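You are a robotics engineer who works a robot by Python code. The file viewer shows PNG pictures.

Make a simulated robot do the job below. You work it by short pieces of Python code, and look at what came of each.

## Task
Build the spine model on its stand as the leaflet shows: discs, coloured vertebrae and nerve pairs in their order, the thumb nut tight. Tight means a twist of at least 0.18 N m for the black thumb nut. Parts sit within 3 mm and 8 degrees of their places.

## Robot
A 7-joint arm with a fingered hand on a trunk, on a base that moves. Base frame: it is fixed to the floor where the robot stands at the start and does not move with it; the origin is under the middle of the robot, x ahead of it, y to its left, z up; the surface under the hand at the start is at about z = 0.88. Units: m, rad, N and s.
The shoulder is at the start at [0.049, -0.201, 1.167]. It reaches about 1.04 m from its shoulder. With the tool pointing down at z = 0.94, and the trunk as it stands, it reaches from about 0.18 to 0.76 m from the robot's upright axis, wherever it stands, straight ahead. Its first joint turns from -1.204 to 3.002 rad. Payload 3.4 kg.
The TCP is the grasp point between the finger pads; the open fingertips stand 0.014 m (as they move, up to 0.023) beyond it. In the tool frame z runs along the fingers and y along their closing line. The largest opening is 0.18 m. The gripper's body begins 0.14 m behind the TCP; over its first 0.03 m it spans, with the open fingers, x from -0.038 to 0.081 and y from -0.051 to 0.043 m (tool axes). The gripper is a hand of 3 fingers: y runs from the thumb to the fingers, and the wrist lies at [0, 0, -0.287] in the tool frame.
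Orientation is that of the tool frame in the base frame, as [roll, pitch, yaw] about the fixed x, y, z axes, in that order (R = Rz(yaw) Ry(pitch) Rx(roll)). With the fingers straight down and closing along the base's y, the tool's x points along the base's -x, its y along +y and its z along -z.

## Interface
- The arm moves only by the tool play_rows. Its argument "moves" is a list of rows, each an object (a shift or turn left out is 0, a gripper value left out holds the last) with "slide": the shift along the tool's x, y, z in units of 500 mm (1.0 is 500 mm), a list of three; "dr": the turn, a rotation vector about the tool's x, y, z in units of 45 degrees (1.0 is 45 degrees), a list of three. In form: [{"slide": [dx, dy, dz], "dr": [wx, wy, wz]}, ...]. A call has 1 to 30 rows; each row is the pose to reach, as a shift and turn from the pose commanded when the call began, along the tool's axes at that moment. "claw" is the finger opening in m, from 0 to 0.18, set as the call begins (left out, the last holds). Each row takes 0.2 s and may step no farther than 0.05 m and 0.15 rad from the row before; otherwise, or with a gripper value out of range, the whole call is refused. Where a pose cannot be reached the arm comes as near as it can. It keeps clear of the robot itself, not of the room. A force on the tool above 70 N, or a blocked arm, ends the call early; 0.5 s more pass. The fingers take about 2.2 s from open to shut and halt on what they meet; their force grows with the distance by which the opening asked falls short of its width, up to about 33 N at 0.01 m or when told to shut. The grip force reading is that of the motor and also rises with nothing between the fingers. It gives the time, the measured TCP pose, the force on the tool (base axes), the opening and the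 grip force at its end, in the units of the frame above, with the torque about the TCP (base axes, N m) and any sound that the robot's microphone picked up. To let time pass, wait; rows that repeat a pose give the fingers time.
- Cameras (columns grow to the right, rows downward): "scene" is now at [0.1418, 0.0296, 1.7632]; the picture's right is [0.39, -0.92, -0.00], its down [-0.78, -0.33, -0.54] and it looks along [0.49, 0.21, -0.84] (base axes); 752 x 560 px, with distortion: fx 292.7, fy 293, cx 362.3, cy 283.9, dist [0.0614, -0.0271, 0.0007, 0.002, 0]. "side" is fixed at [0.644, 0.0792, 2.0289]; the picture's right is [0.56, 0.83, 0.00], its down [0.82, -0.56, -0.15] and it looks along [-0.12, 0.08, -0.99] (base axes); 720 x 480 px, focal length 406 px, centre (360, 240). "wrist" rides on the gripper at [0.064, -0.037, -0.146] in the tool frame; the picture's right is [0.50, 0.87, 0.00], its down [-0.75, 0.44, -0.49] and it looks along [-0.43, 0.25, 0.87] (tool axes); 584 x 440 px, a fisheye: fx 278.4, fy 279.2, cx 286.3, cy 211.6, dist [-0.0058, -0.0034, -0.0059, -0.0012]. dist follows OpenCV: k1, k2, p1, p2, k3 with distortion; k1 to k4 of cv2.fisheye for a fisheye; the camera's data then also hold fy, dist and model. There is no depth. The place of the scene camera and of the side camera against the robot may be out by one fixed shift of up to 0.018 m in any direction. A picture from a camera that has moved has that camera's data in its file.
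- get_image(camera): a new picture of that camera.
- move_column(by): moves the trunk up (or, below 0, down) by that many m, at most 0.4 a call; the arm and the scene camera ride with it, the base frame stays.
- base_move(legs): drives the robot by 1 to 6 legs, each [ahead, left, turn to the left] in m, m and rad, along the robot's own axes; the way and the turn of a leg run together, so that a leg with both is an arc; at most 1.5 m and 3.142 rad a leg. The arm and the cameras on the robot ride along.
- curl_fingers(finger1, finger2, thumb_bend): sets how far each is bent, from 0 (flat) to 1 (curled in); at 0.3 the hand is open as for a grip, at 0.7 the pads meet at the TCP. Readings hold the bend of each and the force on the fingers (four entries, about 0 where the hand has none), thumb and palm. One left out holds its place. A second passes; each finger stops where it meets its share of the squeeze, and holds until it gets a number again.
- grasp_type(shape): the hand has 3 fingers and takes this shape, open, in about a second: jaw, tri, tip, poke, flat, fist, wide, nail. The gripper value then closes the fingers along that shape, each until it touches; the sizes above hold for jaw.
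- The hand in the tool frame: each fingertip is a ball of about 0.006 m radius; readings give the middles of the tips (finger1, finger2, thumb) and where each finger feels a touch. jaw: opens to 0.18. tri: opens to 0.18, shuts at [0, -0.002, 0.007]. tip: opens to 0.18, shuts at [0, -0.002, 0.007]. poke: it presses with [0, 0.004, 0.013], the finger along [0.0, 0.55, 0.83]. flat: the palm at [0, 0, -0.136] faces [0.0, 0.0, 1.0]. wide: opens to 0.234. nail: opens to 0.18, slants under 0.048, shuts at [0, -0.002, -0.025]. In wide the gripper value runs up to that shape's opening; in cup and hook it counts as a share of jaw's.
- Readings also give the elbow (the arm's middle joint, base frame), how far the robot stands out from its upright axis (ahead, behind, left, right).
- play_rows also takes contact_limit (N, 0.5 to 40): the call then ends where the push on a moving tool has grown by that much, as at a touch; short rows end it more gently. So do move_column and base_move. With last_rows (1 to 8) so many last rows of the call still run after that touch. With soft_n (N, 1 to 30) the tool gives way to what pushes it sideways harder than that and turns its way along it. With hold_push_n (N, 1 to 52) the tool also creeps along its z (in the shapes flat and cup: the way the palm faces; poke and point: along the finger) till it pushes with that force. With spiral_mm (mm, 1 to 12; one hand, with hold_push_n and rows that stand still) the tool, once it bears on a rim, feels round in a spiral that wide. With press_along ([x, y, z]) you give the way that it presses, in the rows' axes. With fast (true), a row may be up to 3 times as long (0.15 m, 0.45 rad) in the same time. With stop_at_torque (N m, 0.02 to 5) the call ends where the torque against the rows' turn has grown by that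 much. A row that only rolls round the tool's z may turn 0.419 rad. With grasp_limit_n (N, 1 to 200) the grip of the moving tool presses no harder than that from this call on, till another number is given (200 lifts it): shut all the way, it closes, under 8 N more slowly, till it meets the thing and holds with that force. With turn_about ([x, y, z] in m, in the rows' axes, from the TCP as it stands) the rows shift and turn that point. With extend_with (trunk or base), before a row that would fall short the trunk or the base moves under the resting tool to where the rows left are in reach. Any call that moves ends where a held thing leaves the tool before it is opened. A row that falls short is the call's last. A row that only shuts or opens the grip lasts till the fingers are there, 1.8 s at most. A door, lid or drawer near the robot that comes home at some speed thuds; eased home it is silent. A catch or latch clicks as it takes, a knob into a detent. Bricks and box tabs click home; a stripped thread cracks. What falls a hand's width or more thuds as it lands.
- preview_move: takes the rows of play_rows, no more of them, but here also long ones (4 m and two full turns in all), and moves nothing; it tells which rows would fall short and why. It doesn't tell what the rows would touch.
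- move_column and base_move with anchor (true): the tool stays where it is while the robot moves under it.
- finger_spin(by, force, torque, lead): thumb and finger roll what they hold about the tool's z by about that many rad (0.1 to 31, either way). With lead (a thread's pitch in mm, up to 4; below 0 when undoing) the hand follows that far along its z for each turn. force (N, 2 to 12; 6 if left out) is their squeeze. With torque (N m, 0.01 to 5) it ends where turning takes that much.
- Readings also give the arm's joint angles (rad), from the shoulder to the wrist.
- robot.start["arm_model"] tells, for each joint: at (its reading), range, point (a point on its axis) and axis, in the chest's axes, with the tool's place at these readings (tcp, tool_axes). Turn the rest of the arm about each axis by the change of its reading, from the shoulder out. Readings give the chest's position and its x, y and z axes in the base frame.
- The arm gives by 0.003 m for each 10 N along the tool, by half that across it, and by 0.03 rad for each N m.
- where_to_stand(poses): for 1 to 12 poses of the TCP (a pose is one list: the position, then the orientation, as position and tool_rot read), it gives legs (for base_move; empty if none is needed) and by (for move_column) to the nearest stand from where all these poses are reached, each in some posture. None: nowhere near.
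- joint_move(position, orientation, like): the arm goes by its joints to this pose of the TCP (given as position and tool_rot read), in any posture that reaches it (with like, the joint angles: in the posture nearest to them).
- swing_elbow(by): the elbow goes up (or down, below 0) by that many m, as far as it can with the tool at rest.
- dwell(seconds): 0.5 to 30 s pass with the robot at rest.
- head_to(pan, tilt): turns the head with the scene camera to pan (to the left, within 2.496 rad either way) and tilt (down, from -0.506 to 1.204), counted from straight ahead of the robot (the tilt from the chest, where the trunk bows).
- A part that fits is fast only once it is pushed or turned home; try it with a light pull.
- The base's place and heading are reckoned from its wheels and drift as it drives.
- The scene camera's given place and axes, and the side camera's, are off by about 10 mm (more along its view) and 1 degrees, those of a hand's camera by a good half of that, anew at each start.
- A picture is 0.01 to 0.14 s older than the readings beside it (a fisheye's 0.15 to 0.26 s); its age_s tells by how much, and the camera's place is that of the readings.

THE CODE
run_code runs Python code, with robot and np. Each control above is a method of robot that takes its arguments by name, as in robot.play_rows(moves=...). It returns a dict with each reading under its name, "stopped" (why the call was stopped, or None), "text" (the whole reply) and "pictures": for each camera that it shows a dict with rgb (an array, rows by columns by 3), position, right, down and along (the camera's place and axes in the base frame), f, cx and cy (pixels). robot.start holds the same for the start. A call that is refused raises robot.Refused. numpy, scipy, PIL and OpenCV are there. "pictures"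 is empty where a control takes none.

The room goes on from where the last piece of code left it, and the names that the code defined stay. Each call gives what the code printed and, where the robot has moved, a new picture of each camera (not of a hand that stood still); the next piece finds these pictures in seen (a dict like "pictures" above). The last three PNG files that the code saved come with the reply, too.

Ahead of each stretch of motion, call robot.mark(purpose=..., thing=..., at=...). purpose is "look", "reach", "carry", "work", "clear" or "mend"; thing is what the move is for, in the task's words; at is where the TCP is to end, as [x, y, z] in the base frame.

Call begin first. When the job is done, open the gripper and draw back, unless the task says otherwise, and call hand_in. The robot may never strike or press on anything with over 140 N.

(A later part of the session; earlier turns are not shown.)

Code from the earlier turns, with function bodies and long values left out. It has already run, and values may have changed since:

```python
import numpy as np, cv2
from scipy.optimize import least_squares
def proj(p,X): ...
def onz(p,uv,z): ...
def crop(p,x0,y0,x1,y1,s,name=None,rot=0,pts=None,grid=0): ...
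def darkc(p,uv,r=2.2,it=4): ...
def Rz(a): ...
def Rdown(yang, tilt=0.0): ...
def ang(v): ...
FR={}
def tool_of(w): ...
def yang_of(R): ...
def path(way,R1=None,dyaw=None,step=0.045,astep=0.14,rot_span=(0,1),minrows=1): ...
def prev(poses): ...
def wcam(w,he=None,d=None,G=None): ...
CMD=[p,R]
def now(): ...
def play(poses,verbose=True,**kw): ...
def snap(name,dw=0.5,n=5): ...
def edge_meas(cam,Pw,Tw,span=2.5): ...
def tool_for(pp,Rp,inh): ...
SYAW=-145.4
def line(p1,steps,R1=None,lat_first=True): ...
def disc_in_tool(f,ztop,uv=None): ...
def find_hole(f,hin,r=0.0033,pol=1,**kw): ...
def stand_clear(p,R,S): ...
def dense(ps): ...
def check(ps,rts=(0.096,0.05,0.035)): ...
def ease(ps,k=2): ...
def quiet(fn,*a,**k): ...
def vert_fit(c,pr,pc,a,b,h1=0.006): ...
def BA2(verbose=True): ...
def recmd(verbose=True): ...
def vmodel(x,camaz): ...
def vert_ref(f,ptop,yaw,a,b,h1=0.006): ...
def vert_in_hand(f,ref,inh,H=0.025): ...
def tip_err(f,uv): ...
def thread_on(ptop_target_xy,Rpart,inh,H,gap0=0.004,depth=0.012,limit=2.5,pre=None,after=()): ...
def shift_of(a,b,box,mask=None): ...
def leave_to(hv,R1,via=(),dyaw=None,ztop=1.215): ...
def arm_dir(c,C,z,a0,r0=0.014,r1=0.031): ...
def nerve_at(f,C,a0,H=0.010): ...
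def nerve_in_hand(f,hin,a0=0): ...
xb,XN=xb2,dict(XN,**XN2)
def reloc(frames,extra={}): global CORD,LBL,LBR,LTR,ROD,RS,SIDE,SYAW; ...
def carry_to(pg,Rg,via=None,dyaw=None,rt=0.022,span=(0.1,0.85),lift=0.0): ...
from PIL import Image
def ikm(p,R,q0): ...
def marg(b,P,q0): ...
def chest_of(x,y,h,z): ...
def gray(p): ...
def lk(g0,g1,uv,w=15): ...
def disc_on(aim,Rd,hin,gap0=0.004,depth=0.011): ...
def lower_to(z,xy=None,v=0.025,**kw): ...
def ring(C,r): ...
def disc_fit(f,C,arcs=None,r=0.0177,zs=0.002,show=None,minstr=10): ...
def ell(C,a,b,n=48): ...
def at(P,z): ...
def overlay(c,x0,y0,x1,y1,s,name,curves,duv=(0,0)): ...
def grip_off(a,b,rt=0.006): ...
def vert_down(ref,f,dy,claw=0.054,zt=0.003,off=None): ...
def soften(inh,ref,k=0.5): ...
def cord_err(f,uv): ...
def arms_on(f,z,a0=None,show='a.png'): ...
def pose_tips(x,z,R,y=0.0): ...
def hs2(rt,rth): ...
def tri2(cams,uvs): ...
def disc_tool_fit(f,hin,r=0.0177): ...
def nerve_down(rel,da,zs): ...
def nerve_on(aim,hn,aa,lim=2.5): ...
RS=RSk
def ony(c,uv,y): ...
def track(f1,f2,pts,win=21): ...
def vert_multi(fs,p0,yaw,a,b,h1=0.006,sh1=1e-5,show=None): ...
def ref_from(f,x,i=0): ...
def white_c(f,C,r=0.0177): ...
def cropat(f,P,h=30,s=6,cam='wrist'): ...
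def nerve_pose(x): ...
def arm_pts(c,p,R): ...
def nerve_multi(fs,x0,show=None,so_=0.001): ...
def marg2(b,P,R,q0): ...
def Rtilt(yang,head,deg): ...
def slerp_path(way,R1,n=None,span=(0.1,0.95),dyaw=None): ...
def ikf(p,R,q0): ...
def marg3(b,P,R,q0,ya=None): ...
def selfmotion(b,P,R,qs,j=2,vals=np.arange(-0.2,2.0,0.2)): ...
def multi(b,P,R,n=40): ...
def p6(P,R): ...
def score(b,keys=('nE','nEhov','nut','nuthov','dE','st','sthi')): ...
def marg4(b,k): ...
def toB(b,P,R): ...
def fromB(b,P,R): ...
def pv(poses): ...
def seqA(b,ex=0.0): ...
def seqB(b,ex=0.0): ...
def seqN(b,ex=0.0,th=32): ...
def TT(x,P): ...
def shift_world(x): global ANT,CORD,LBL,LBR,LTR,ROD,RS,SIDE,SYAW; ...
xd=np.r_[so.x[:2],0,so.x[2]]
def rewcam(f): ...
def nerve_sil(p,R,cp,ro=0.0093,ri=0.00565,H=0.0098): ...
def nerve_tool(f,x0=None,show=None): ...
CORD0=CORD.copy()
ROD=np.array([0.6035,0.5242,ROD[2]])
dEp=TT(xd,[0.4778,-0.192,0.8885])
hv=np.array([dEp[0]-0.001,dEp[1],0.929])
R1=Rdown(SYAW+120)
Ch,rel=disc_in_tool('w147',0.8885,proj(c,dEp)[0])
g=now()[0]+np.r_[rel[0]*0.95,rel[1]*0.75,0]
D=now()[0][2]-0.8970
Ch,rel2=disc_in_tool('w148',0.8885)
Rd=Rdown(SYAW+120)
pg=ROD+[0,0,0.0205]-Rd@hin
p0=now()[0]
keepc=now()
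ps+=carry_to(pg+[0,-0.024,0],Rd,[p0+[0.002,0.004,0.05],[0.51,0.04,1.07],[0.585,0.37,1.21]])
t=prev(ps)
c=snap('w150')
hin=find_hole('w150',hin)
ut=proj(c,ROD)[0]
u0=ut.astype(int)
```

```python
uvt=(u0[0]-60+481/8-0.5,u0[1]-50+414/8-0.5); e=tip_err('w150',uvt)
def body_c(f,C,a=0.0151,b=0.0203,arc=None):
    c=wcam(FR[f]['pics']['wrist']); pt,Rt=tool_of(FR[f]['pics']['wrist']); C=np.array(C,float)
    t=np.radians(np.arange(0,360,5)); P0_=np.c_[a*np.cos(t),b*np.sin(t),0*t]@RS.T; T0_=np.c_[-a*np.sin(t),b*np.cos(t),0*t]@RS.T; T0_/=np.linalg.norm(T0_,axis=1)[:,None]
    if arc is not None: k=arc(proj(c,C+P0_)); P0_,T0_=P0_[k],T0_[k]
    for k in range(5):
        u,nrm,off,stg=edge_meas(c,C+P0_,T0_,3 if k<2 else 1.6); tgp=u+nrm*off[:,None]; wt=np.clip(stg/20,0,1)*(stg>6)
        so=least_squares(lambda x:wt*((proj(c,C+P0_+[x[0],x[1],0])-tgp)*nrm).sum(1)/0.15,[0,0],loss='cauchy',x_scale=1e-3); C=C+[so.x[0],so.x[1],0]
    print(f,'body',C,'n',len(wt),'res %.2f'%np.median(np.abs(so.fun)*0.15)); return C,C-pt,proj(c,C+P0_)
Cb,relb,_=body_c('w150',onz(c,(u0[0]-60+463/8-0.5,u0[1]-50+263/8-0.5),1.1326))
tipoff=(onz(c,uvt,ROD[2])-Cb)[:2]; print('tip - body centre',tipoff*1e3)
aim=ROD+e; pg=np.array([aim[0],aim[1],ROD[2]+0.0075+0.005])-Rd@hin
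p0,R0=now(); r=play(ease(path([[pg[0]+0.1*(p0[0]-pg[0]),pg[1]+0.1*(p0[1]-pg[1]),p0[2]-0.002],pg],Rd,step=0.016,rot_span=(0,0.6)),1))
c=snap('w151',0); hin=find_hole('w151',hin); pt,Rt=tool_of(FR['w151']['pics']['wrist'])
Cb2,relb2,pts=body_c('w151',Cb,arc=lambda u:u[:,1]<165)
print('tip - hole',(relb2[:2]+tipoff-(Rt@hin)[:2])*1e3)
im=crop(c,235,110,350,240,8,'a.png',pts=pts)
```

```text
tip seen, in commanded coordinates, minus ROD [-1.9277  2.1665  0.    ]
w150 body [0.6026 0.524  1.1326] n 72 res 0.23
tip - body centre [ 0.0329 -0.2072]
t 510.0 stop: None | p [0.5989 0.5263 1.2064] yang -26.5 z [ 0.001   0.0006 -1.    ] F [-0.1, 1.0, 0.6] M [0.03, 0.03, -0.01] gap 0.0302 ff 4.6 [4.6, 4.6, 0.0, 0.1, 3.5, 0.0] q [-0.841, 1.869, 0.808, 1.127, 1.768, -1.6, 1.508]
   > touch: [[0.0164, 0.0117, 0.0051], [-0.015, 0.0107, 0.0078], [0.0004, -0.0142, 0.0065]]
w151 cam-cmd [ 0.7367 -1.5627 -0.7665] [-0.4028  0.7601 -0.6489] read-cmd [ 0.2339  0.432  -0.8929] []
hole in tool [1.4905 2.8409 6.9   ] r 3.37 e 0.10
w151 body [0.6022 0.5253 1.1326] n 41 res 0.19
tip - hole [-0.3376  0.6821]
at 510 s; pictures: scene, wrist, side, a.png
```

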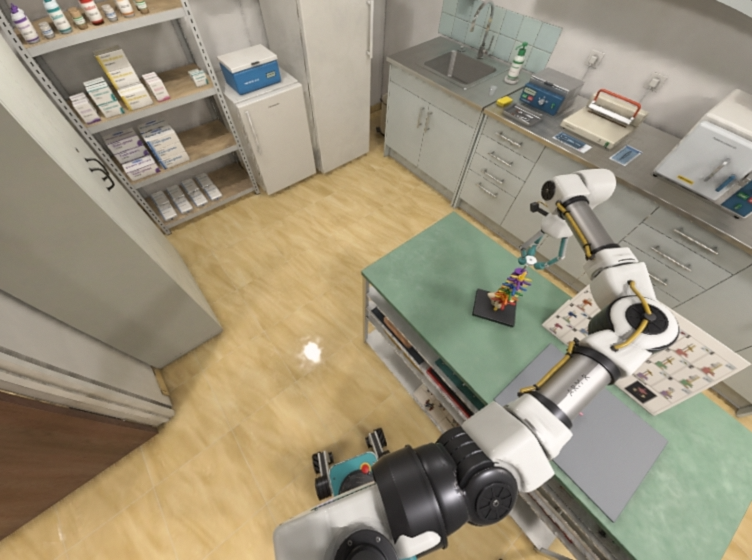

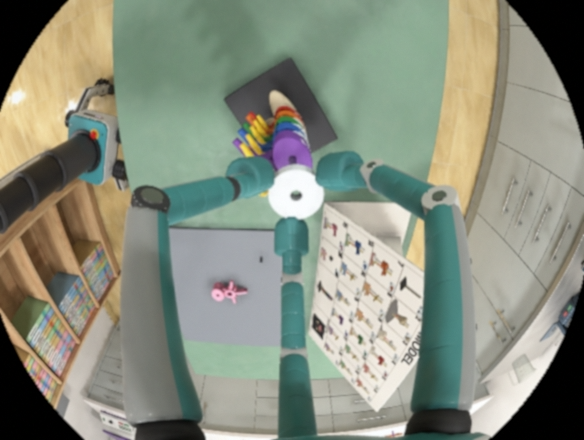

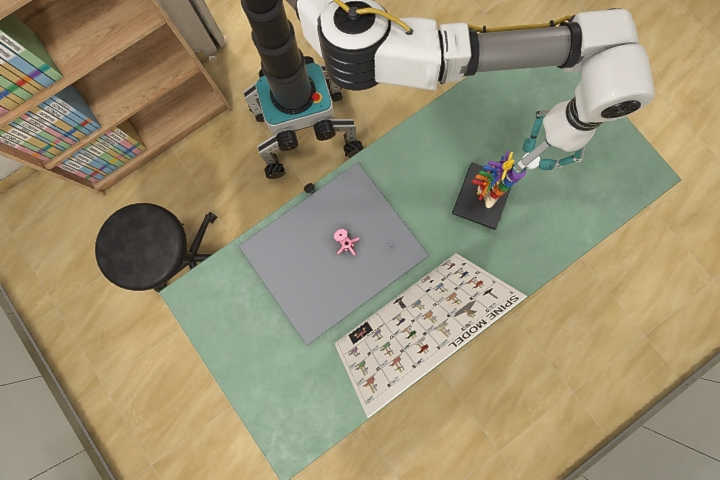

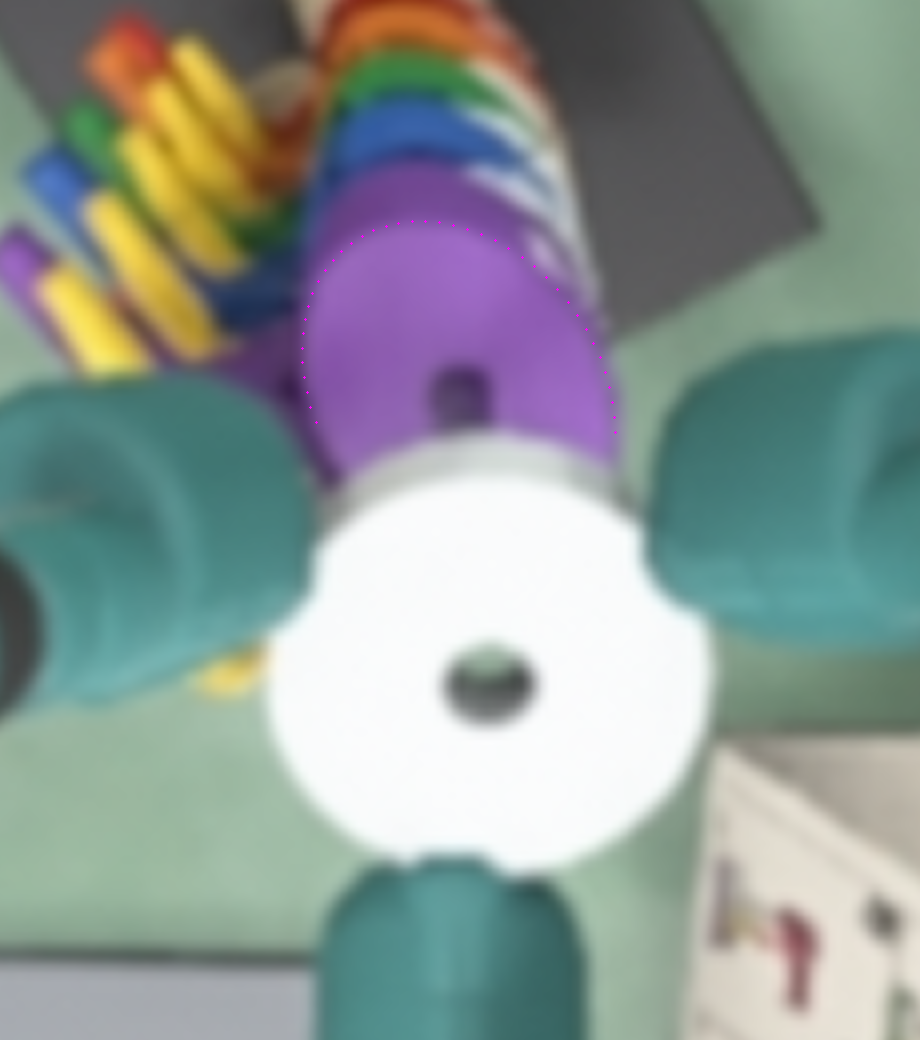

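```python
xy=now()[0][:2]+[-0.0003,0.0006]
r=play(line(xy,[0.0012]+[0.0015]*10),contact_limit=1.8)
c=snap('w152',0); h2=find_hole('w152',hin)
im=crop(c,235,125,350,240,8,'a.png')
```

```text
t 511.5 stop: stopped in row 5: the force on the tool changed by as much as was asked; the commanded pose now lies on the row's line, as far along as the tool got | p [0.5991 0.5273 1.2027] yang -26.5 z [ 0.0001 -0.0012 -1.    ] F [0.1, -1.6, 0.2] M [-0.01, -0.01, -0.05] gap 0.0304 ff 5.3 [4.1, 5.1, 0.1, 0.0, 3.5, 0.0] q [-0.848, 1.873, 0.805, 1.126, 1.772, -1.592, 1.508]
   > touch: [[0.0164, 0.0111, 0.0069], [-0.0149, 0.0098, 0.0073], [-0.0004, -0.0135, 0.0071]]
   > stopped in row 5: the force on the tool changed by as much as was asked; the commanded pose now lies on the row's line, as far along as the tool got
   cmd now [0.5986 0.5263 1.2033] moved by [ 0.2756 -0.1335 12.2176] [-0.2289 -0.1605 -0.2956] fit 0.96
w152 cam-cmd [ 0.7241 -0.2841 -0.6587] [ 0.8453  0.71   -1.2698] read-cmd [ 0.4583  0.9655 -0.6105] []
hole in tool [1.4646 2.9186 6.9   ] r 3.36 e 0.04
at 512 s; pictures: scene, wrist, side, a.png
```

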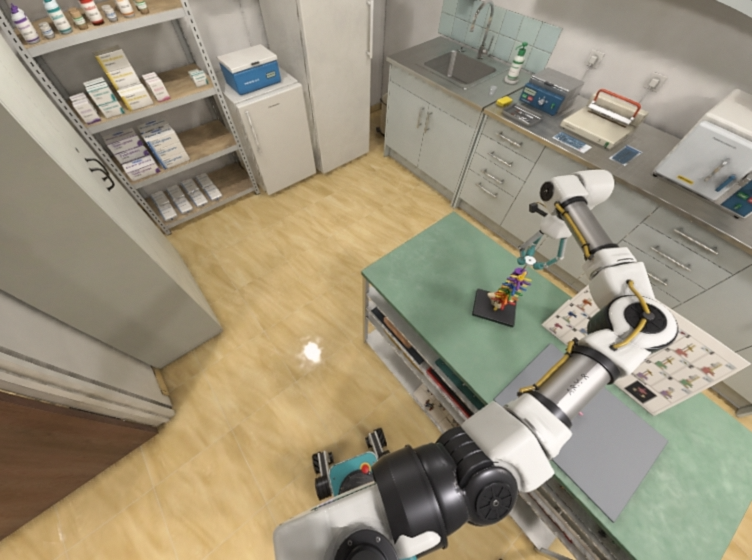

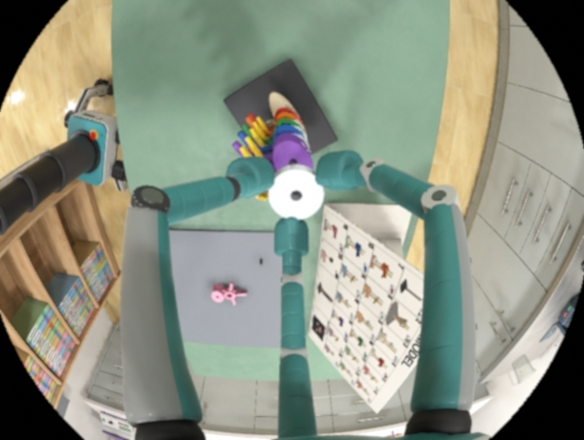

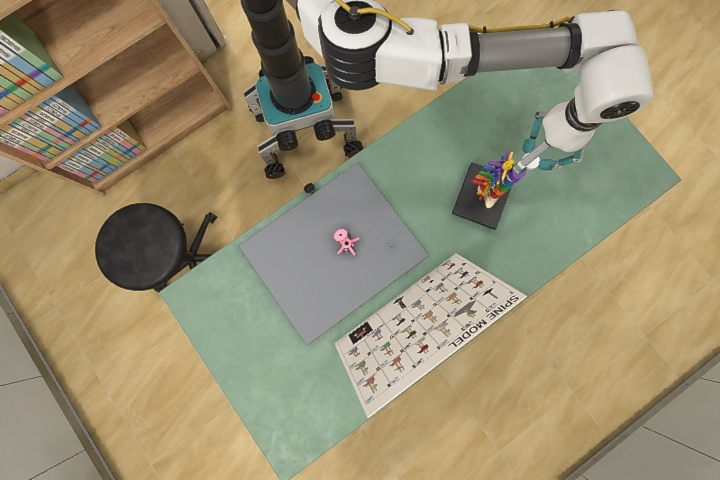

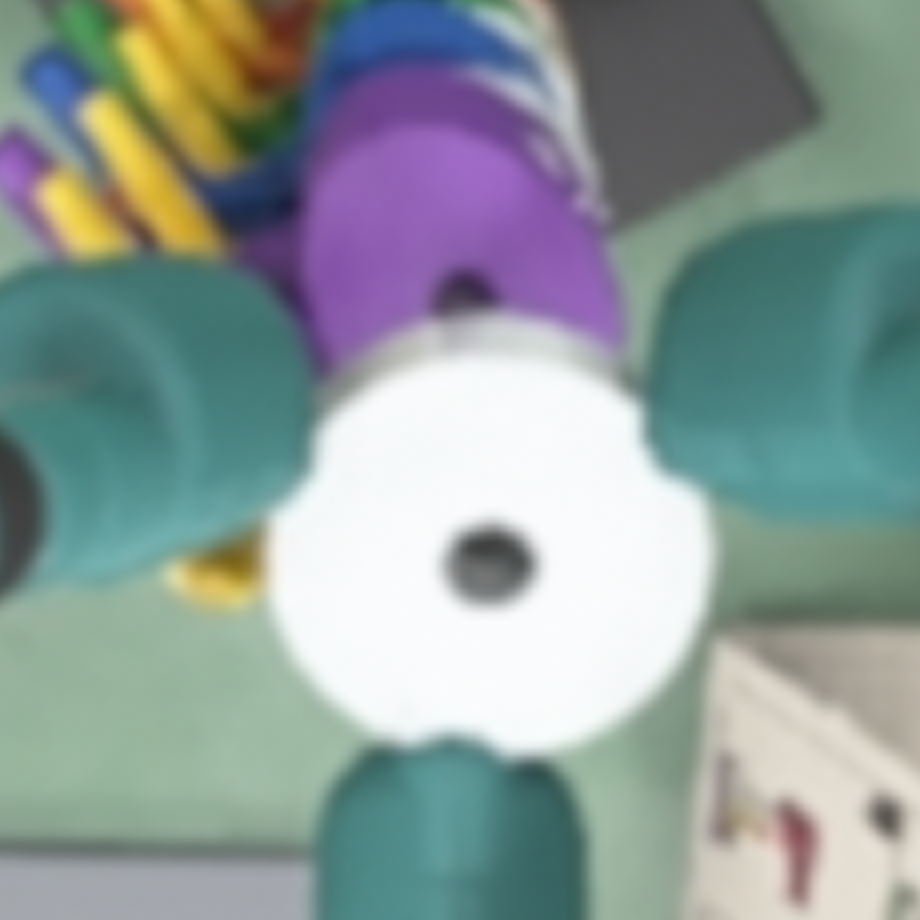

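```python
pt,Rt=tool_of(FR['w152']['pics']['wrist'])
Cb3,relb3,pts=body_c('w152',Cb2,arc=lambda u:u[:,1]<166)
print('tip - hole',(relb3[:2]+tipoff-(Rt@h2)[:2])*1e3)
ims=[np.array(Image.fromarray(np.clip(FR[f]['pics']['wrist']['rgb'][185:206,286:307].astype(float)*1.6,0,255).astype('uint8')).resize((504,504),Image.BICUBIC)) for f in ('w151','w152')]
Image.fromarray(np.hstack(ims)).save('a.png')
```

```text
w152 body [0.6025 0.5255 1.1326] n 40 res 0.27
tip - hole [-0.0466 -0.7473]
at 512 s; pictures: a.png
```

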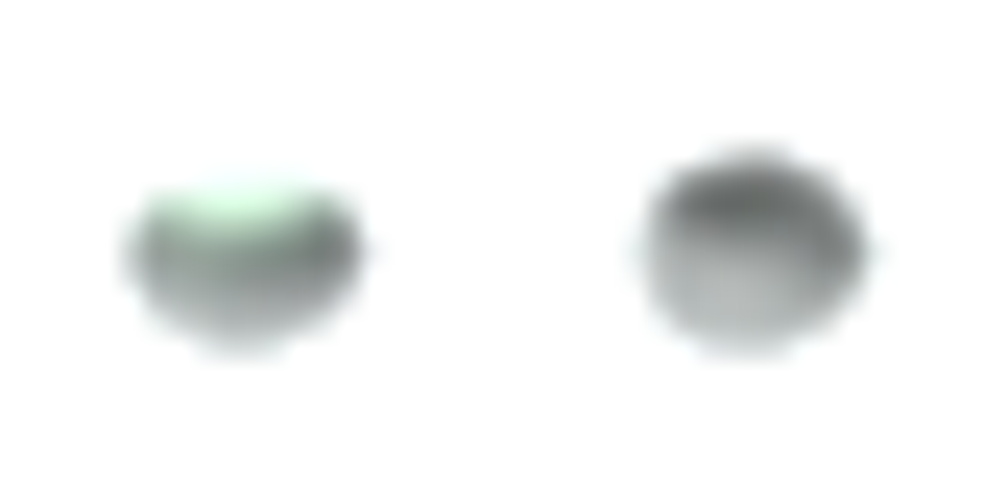

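```python
p0=now()[0]; xy=p0[:2]+[0.0,-0.0009]
r=play([(np.r_[xy,p0[2]+0.0004],Rd)]+[(np.r_[xy,p0[2]-s],Rd) for s in np.cumsum([0.0003]+[0.0015]*8)],contact_limit=2.2)
c=snap('w153',0)
im=crop(c,235,125,350,240,8,'a.png')
```

```text
t 513.9 stop: None | p [0.5992 0.5253 1.1911] yang -26.5 z [ 0.001   0.0006 -1.    ] F [-0.3, 0.3, -0.4] M [0.01, -0.01, 0.02] gap 0.0298 ff 4.8 [4.3, 4.7, 0.0, 0.0, 3.8, 0.0] q [-0.855, 1.859, 0.796, 1.147, 1.768, -1.571, 1.513]
   > touch: [[0.016, 0.0109, 0.0067], [-0.0163, 0.0098, 0.0073], [0.0, -0.014, 0.0062]]
w153 cam-cmd [ 1.0843 -1.0794  0.544 ] [ 0.6538 -0.6128 -1.7022] read-cmd [ 0.5583 -0.1345  0.0895] []
at 514 s; pictures: scene, wrist, side, a.png
```

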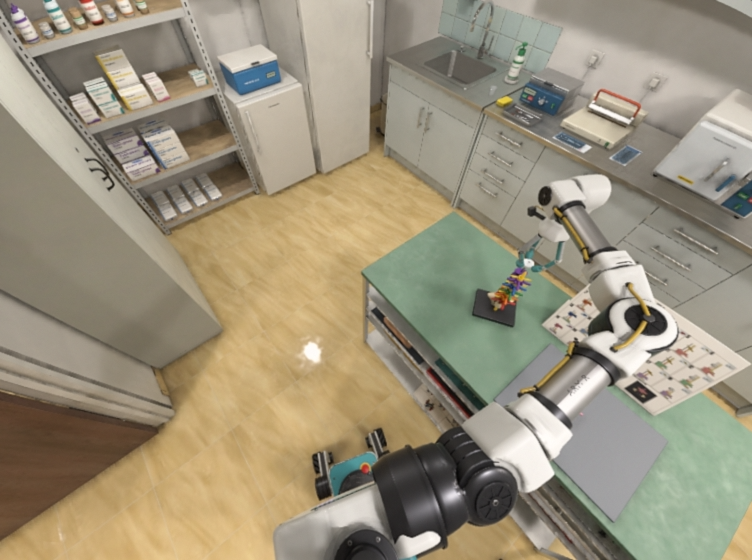

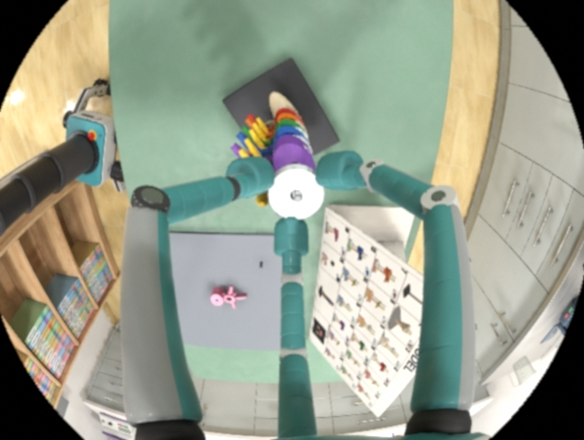

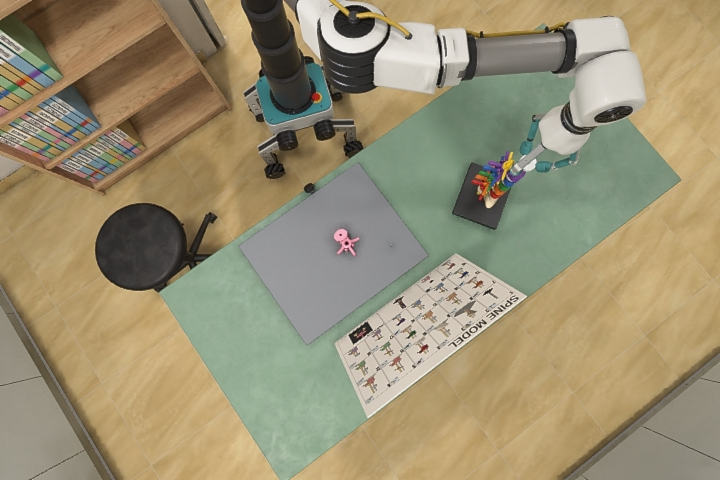

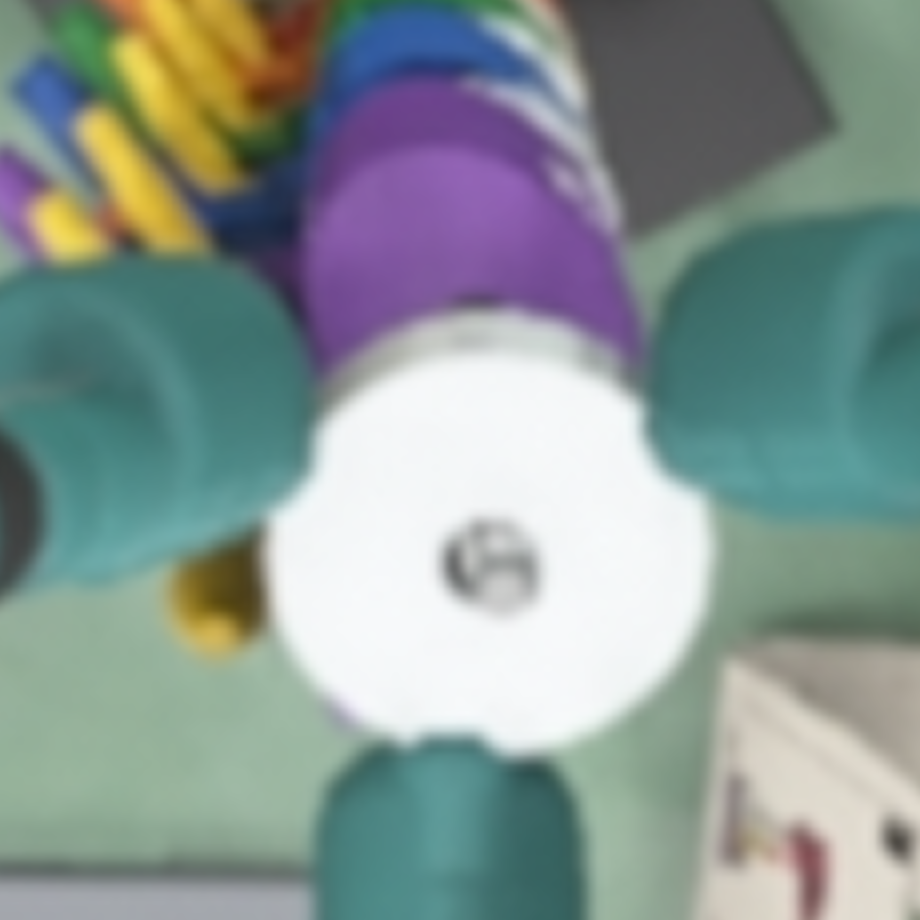

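```python
r=lower_to(1.156,now()[0]+[0.0006,0.0001,0])
r=play(line(now()[0],[0.0014]*8),contact_limit=2.5)
c=snap('w154',0)
```

```text
t 515.0 stop: None | p [0.6008 0.5256 1.1548] yang -26.4 z [ 0.0001 -0.0012 -1.    ] F [0.0, 0.4, 0.6] M [-0.01, 0.02, -0.03] gap 0.0298 ff 4.6 [4.3, 4.8, 0.0, 0.0, 3.6, 0.0] q [-0.871, 1.862, 0.71, 1.155, 1.81, -1.478, 1.508]
   > touch: [[0.0172, 0.0108, 0.0069], [-0.0146, 0.0101, 0.0076], [-0.0002, -0.0141, 0.0069]]
t 517.2 stop: stopped in row 8: the force on the tool changed by as much as was asked; the commanded pose now lies on the row's line, as far along as the tool got | p [0.6    0.5264 1.1487] yang -26.4 z [ 0.001   0.0006 -1.    ] F [-0.8, -0.6, 1.4] M [-0.01, 0.01, -0.01] gap 0.0296 ff 5.1 [4.3, 4.4, 0.1, 0.0, 3.8, 0.1] q [-0.881, 1.861, 0.707, 1.159, 1.812, -1.463, 1.51]
   > touch: [[0.0161, 0.0107, 0.0071], [-0.0146, 0.0103, 0.0071], [-0.0004, -0.0131, 0.0073]]
   > stopped in row 8: the force on the tool changed by as much as was asked; the commanded pose now lies on the row's line, as far along as the tool got
   cmd now [0.5996 0.5257 1.1482] moved by [0.3874 0.1281 3.4443] [ 0.2804 -0.1568  0.2743] fit 0.94
w154 cam-cmd [-0.3357 -2.3072  0.207 ] [-1.0148  0.8257 -1.2298] read-cmd [0.3709 0.7375 0.4557] []
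at 517 s; pictures: scene, wrist, side
```

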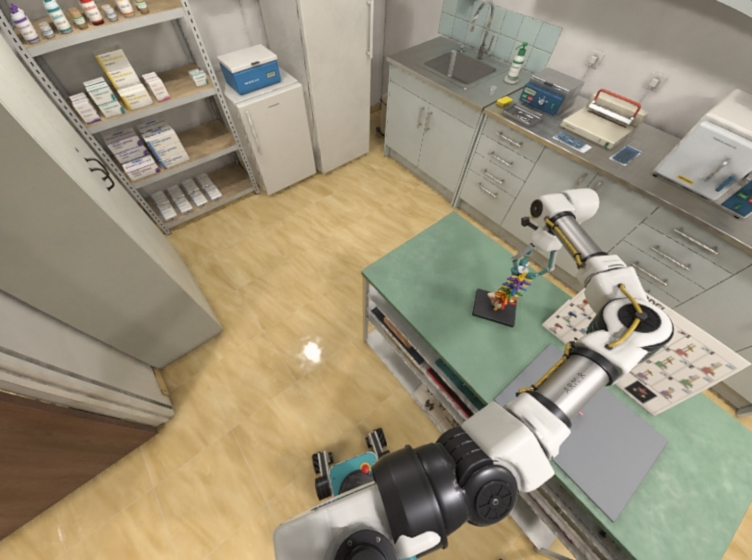

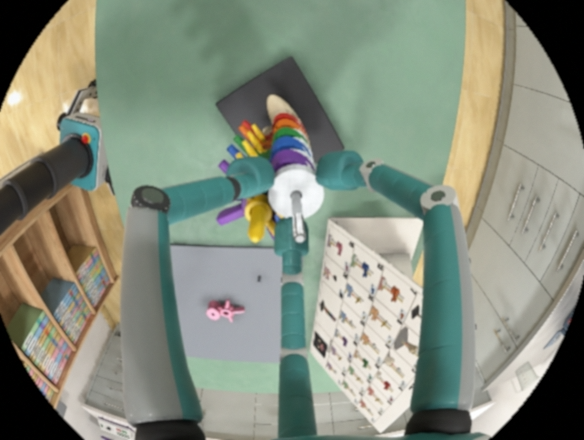

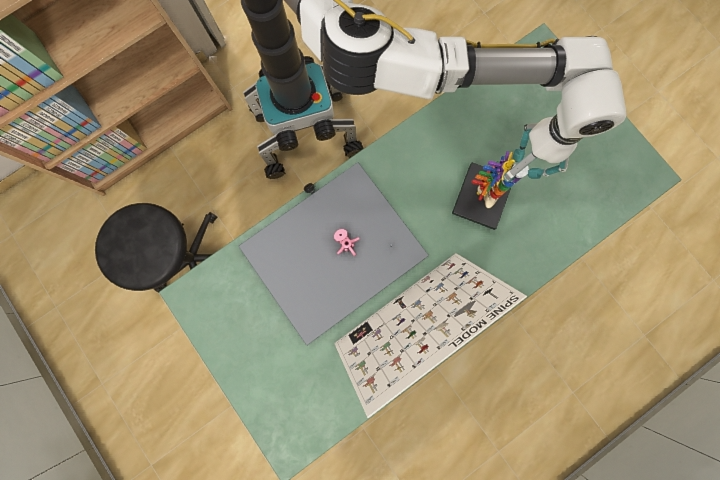

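```python
robot.mark(purpose='clear',thing='disc',at=[float(v) for v in now()[0]+[0,0,0.002]])
r=play([(now()[0]+[0,0,0.0012],now()[1]),(now()[0]+[0,0,0.002],now()[1])],claw=0.042)
c=snap('w155',0)
print(XN['pk_r'],XN['pk_c'])
xk=vert_multi(['w137','w140','w146','w155'],XN['pk_r']+[0.002,0.001,0],1,0.0145,0.0195)
ims=[cropat(f,xk[:3]+[0.02,0,0],36,6) for f in ('w137','w146','w155','w104')]
Image.fromarray(np.hstack(ims)).save('a.png')
```

```text
t 518.2 stop: None | p [0.6003 0.525  1.1499] yang -26.5 z [ 0.001   0.0006 -1.    ] F [-0.5, -0.4, -1.1] M [0.01, 0.02, -0.03] gap 0.0413 ff 0.1 [0.0, 0.1, 0.0, 0.0, 0.0, 0.1] q [-0.878, 1.861, 0.707, 1.157, 1.812, -1.466, 1.51]
w155 cam-cmd [ 1.2137 -0.3965 -0.5904] [-0.9889 -0.1321  0.2413] read-cmd [ 0.6709 -0.6625 -0.3443] []
[0.461  0.1184 0.9121] [0.4889 0.1185 0.9055]
p [0.4771 0.1074 0.9046] yaw,roll,pitch [ 2.6768 -0.0697 -1.059 ] sd [0.3197 0.293  0.2327] a b ro h1 [15.2862 20.2472 14.3136  6.0005] sd 0.010037634893074507 offs [  0.2934   0.3709   0.3443  -0.1253   0.0414   0.6353 -12.1239  -1.2764  -0.4909 -15.3439   0.1198  -0.4333] cost 196.9
at 518 s; pictures: scene, wrist, side, a.png
```

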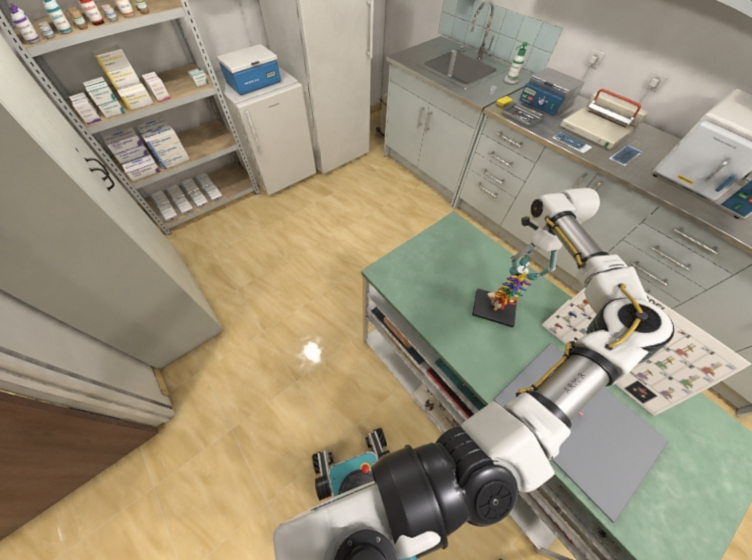

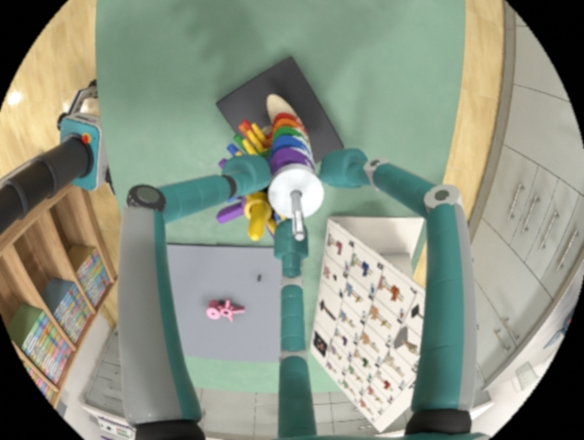

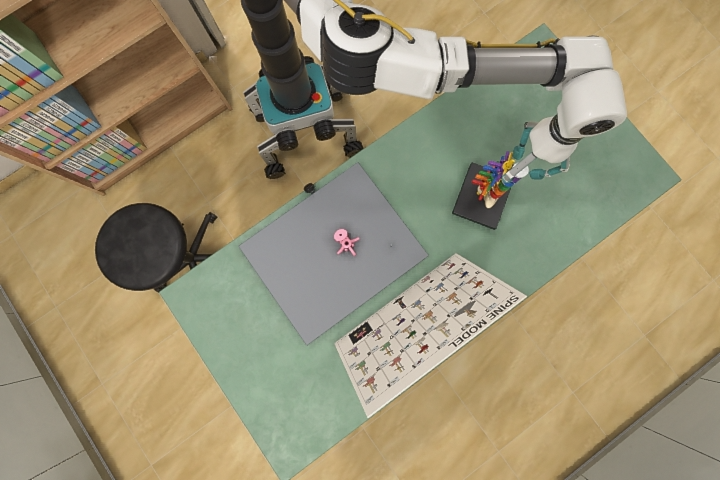

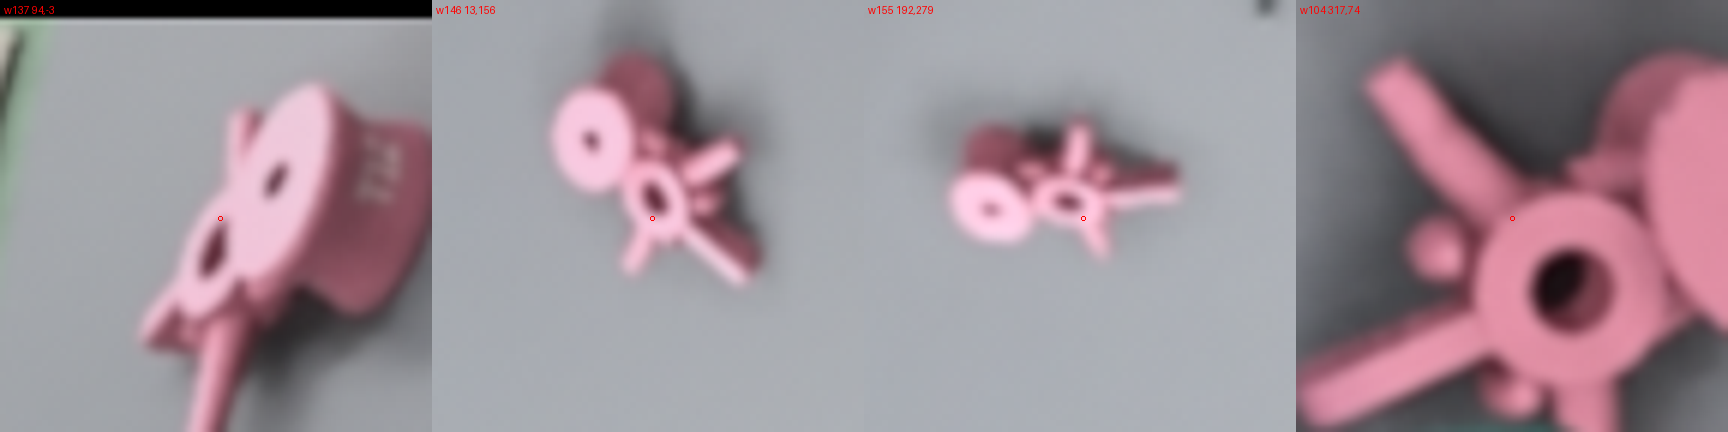

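```python
PP=[]
for f,uv,uc in (('w137',(94+277/6-.5,-3+180/6-.5),(94+213/6-.5,-3+250/6-.5)),('w146',(13+158/6-.5,156+140/6-.5),(13+224/6-.5,156+200/6-.5)),('w155',(192+127/6-.5,279+208/6-.5),(192+204/6-.5,279+201/6-.5))):
    c=wcam(FR[f]['pics']['wrist']); P=onz(c,uv,0.912); Q=onz(c,uc,0.906); PP.append(P); print(f,P,ang(Q-P))
pk=np.mean(PP,0); Rg=Rdown(121); hv=pk+[0.002,0,0.055]
ps=leave_to(hv,Rg,[[0.50,0.25,1.09]],dyaw=147.4)
t=prev(ps+[(hv-[0,0,0.058],Rg)]); print(len(ps),t.split('\n')[0]); check(ps,(0.027,)); assert 'every row' in t
robot.mark(purpose='reach',thing='pink vertebra',at=[float(hv[0]),float(hv[1]),0.909])
r=play(ps)
c=snap('w156')
C=onz(c,darkc(c,proj(c,pk)[0],8,it=6),0.912)
ref=vert_ref('w156',C,1,0.0145,0.0195)
im=crop(c,220,100,370,240,7,'b.png',pts=proj(c,ref['p']+ref['P']@Rz(ref['x'][2]).T))
```

```text
w137 [0.4664 0.1146 0.912 ] 1.4671778410913159
w146 [0.4648 0.1141 0.912 ] 3.2423761011883663
w155 [0.4643 0.1178 0.912 ] 1.8474509717534997
26 every row is in reach
 r 0.027 stand 0.011 leaf 0.2137
t 524.5 stop: None | p [0.4661 0.1166 0.9645] yang 120.7 z [-0.002  -0.0005 -1.    ] F [0.5, 0.4, 0.4] M [-0.01, 0.01, -0.01] gap 0.0426 ff 0.1 [0.0, 0.0, 0.0, 0.0, 0.0, 0.0] q [-0.925, 0.648, 1.168, 1.824, 1.084, -1.707, -1.443]
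w156 cam-cmd [ 1.4022  1.5961 -0.9395] [ 1.2408  0.561  -2.9391] read-cmd [-1.0633  1.2166 -2.5   ] ['mean force: [0.26, -0.13, -0.1]']
ref [0.465  0.1167 0.912 ] yaw 1.7 a b ro h1 [15.0598 19.3633 13.6582  5.4124] res 0.13 89
at 525 s; pictures: scene, wrist, side, b.png
```

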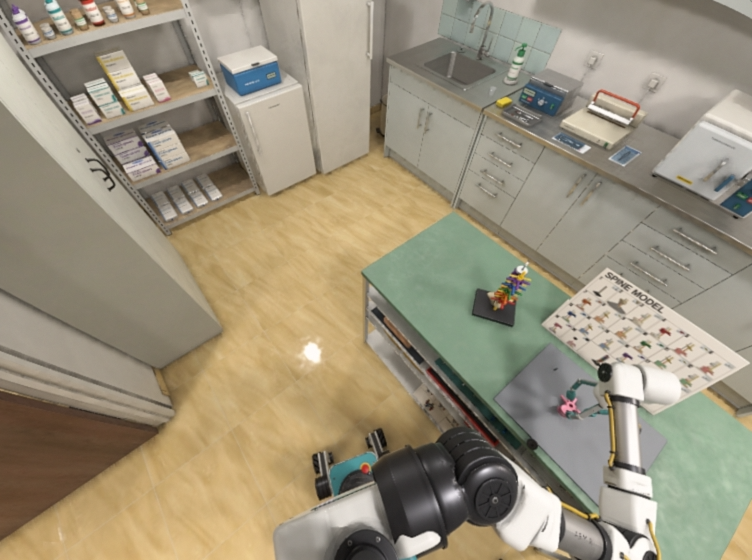

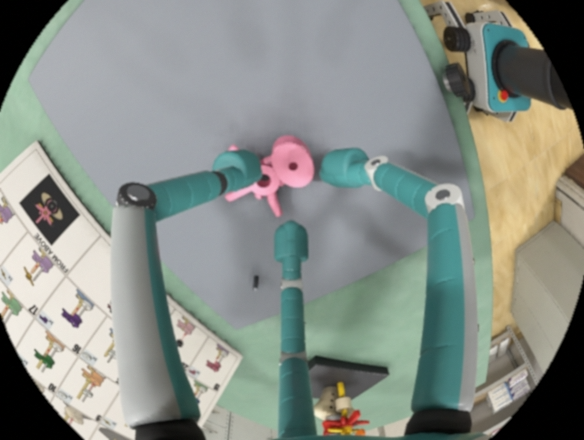

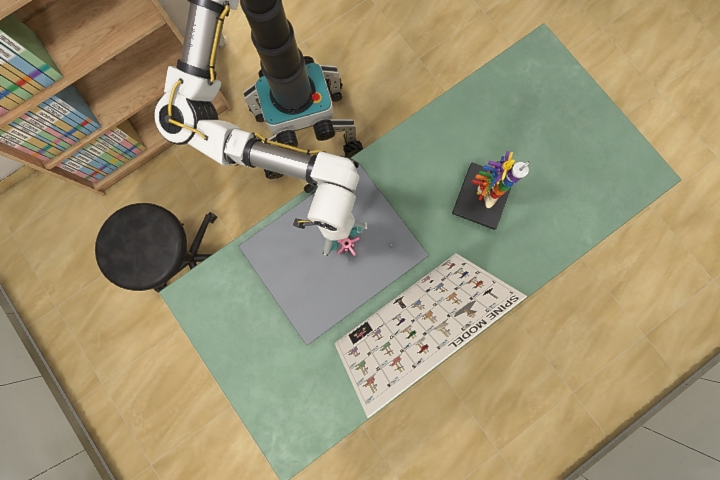

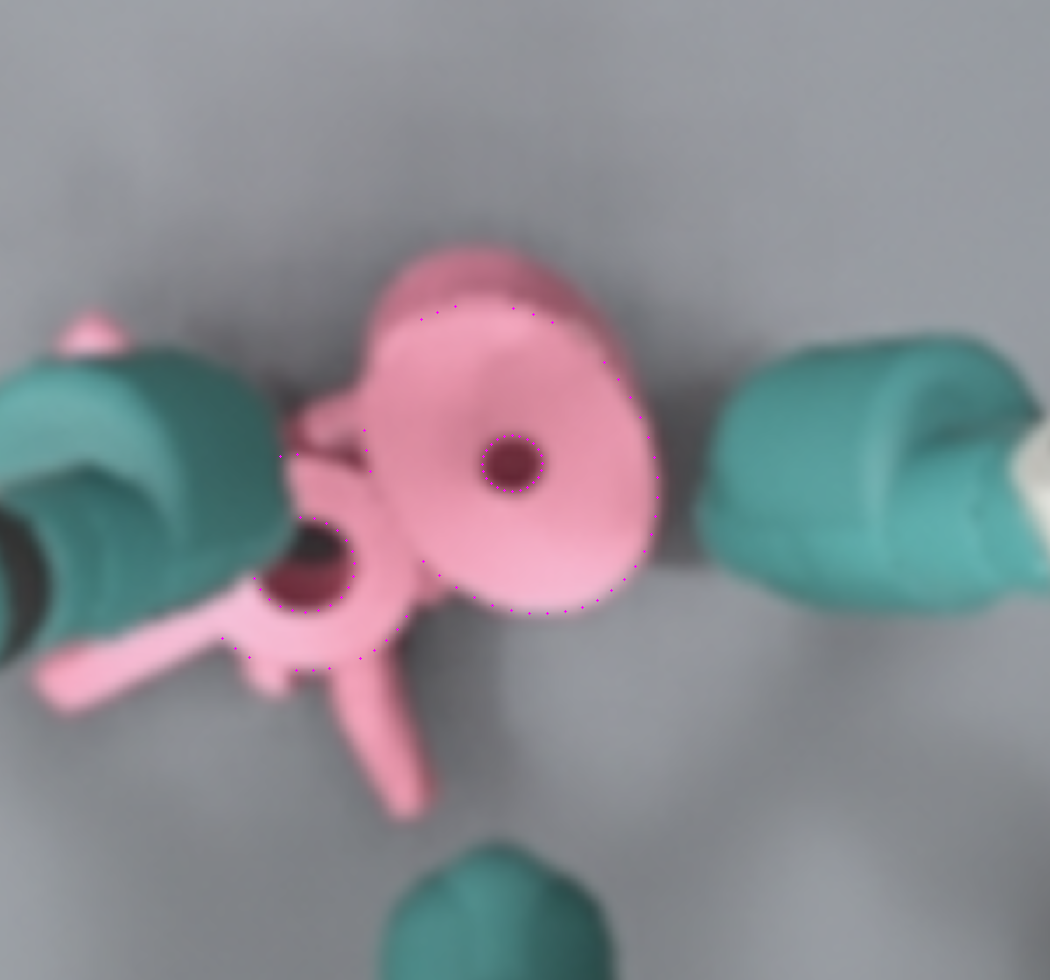

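```python
r,g=vert_down(ref,'w156',120,claw=0.052,zt=0.002)
c=snap('w157',0); ref2=vert_ref('w157',ref['p'],np.degrees(ref['x'][2]),ref['x'][3],ref['x'][4])
print('top in tool',ref2['inh'][0]*1e3)
pt,Rt=tool_of(FR['w157']['pics']['wrist']); off=Rz(ref2['x'][2]).T@(pt-ref2['p']); print('TCP in part frame',off*1e3,grip_off(ref2['x'][3],ref2['x'][4]))
if abs(off[0]-0.002)<0.002 and abs(off[1])<0.002:
    r=play([now()]*4,claw=0,grasp_limit_n=6)
    ff=r['finger forces']
    if min(ff[0],ff[1],ff[4])<2: r=play([now()]*3)
    c=snap('w158',0); inh,im=vert_in_hand('w158',ref2,ref2['inh']); Image.fromarray(np.array(im)).save('a.png')
```

```text
t 526.7 stop: None | p [0.466  0.1177 0.9098] yang 121.7 z [-0.0041  0.0029 -1.    ] F [0.0, -0.3, -0.2] M [0.01, 0.04, 0.01] gap 0.0525 ff 0.0 [0.0, 0.0, 0.1, 0.0, 0.0, 0.0] q [-0.888, 0.628, 1.051, 1.751, 1.03, -1.595, -1.485]
w157 cam-cmd [0.2332 1.3969 0.2705] [3.8424 2.3556 3.215 ] read-cmd [-0.0885  1.794  -0.2   ] []
ref [0.4638 0.116  0.912 ] yaw 3.0 a b ro h1 [14.7815 18.9134 13.494   6.7964] res 0.11 116
top in tool [ 2.8549  0.2098 -1.7286]
TCP in part frame [ 2.5969  1.203  -1.7295] (np.float64(0.0017428571428571432), np.float64(0.0225))
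t 528.6 stop: None | p [0.4662 0.1173 0.9094] yang 121.7 z [-0.0024  0.0039 -1.    ] F [0.3, -0.1, 0.0] M [0.02, 0.02, -0.01] gap 0.0305 ff 4.4 [3.4, 3.5, 0.1, 0.0, 3.9, 0.0] q [-0.888, 0.628, 1.051, 1.751, 1.03, -1.595, -1.485]
   > mean force: [0.13, -0.23, 0.09]
   > touch: [[0.015, 0.0096, 0.007], [-0.0147, 0.0102, 0.0073], [0.0008, -0.0146, 0.0067]]
w158 cam-cmd [ 0.5159  1.0006 -0.2082] [4.005  2.0497 2.6388] read-cmd [ 0.1115  1.394  -0.6   ] ['mean force: [0.13, -0.23, 0.09]']
in hand [ 2.4961  1.7708 -4.2275] shift [-0.435   1.5301  2.5059] turn [-0.5882  0.0498 -1.1561] res 0.08 sd [0.1254 0.0824 0.2887 3.675  4.5987 2.6636]
at 529 s; pictures: scene, wrist, side, a.png
```

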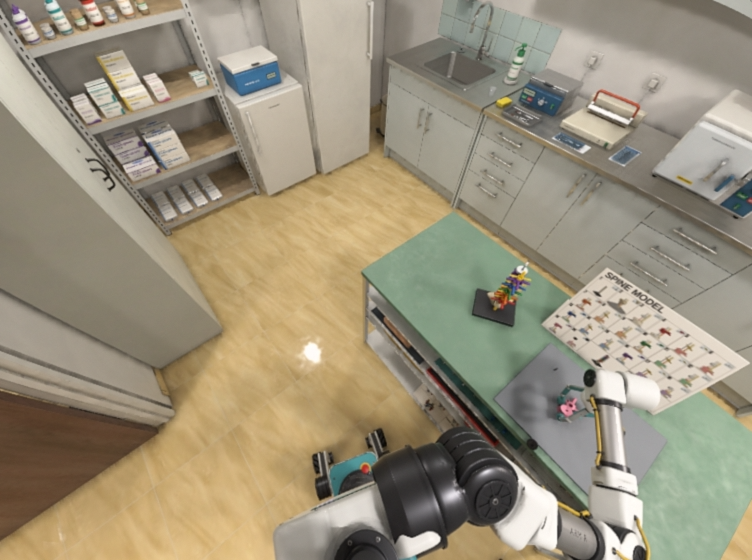

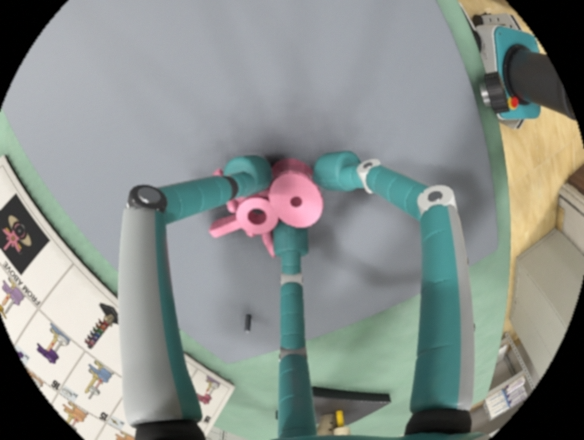

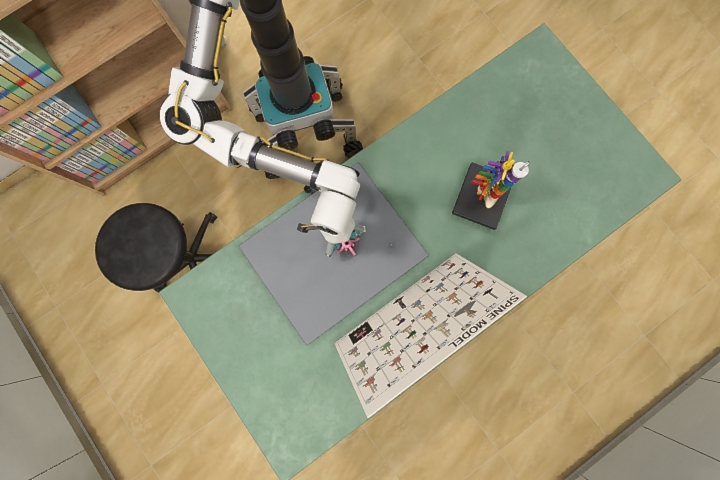

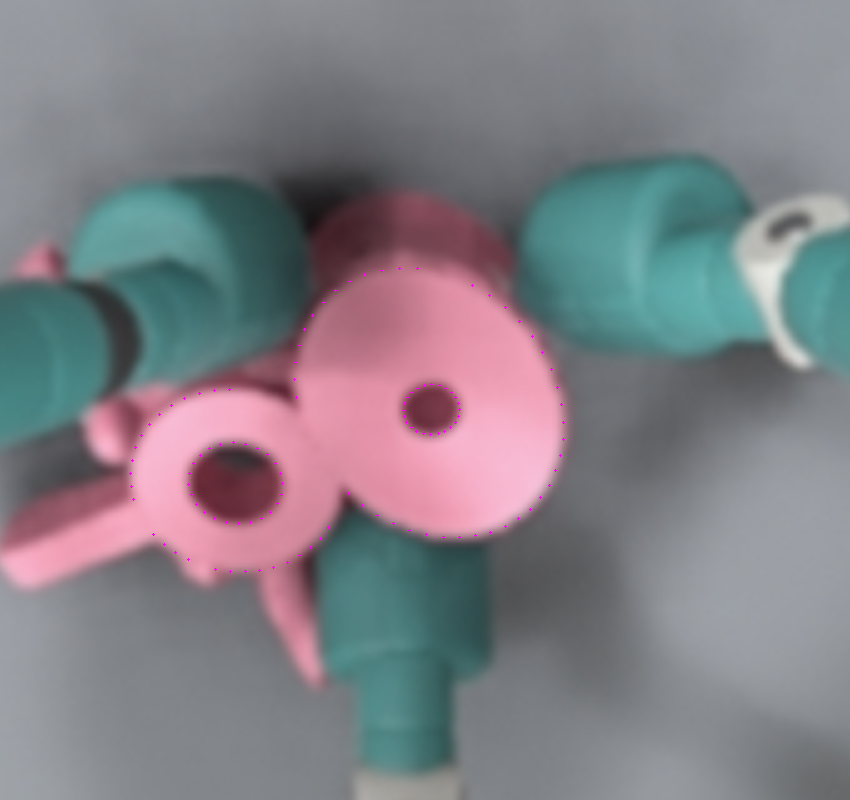

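```python
inh2=soften(inh,ref2); RODc=ROD+[-0.0012,0.0015,0]
pg,Rg=tool_for([RODc[0],RODc[1],ROD[2]+0.025+0.013],RS,inh2)
p0,R0=now()
ps=[(p0+[0,0,s],R0) for s in (0.005,0.014,0.028)]
keepc=now(); CMD[0]=ps[-1][0]
ps+=carry_to(pg+[-0.004,-0.034,0],Rg,[p0+[0.006,0.015,0.07],[0.52,0.27,1.12],[0.575,0.40,1.215]],dyaw=yang_of(Rg)-yang_of(R0),rt=0.022,span=(0.02,0.92))
CMD[0],CMD[1]=keepc
t=prev(ps); print(len(ps),t.split('\n')[0]); assert 'every row' in t
robot.mark(purpose='carry',thing='pink vertebra',at=[float(pg[0]),float(pg[1]),1.162])
r=play(ps)
c=snap('w159'); inh,im=vert_in_hand('w159',ref2,inh)
ut=proj(c,ROD)[0]; print(ut)
u0=ut.astype(int); overlay(c,u0[0]-60,u0[1]-50,u0[0]+60,u0[1]+60,8,'a.png',[([ROD],'red')])
```

```text
23 every row is in reach
 r 0.022 stand 0.026 leaf 0.2082
26 every row is in reach
t 535.1 stop: None | p [0.5946 0.4906 1.2214] yang -26.3 z [ 0.0041 -0.002  -1.    ] F [0.4, 0.1, -0.7] M [0.02, 0.02, -0.02] gap 0.0311 ff 5.0 [5.2, 4.9, 0.0, 0.0, 4.8, 0.0] q [-0.791, 1.754, 0.909, 1.232, 1.644, -1.712, 1.525]
   > touch: [[0.0153, 0.0101, 0.0071], [-0.0145, 0.0092, 0.007], [0.0018, -0.0151, 0.0072]]
w159 cam-cmd [-0.8406 -2.9023  0.3518] [-4.1762  4.7146  1.0979] read-cmd [-1.4339 -0.1201 -0.2573] ['mean force: [-0.17, -0.16, -0.17]']
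in hand [ 2.4459  1.8735 -4.5574] shift [-0.44    1.643   2.8362] turn [-0.6387  1.1039 -0.9889] res 0.12 sd [0.1299 0.0937 0.3101 3.7702 4.7762 3.0677]
[306.4249 128.0078]
at 536 s; pictures: scene, wrist, side, a.png
```

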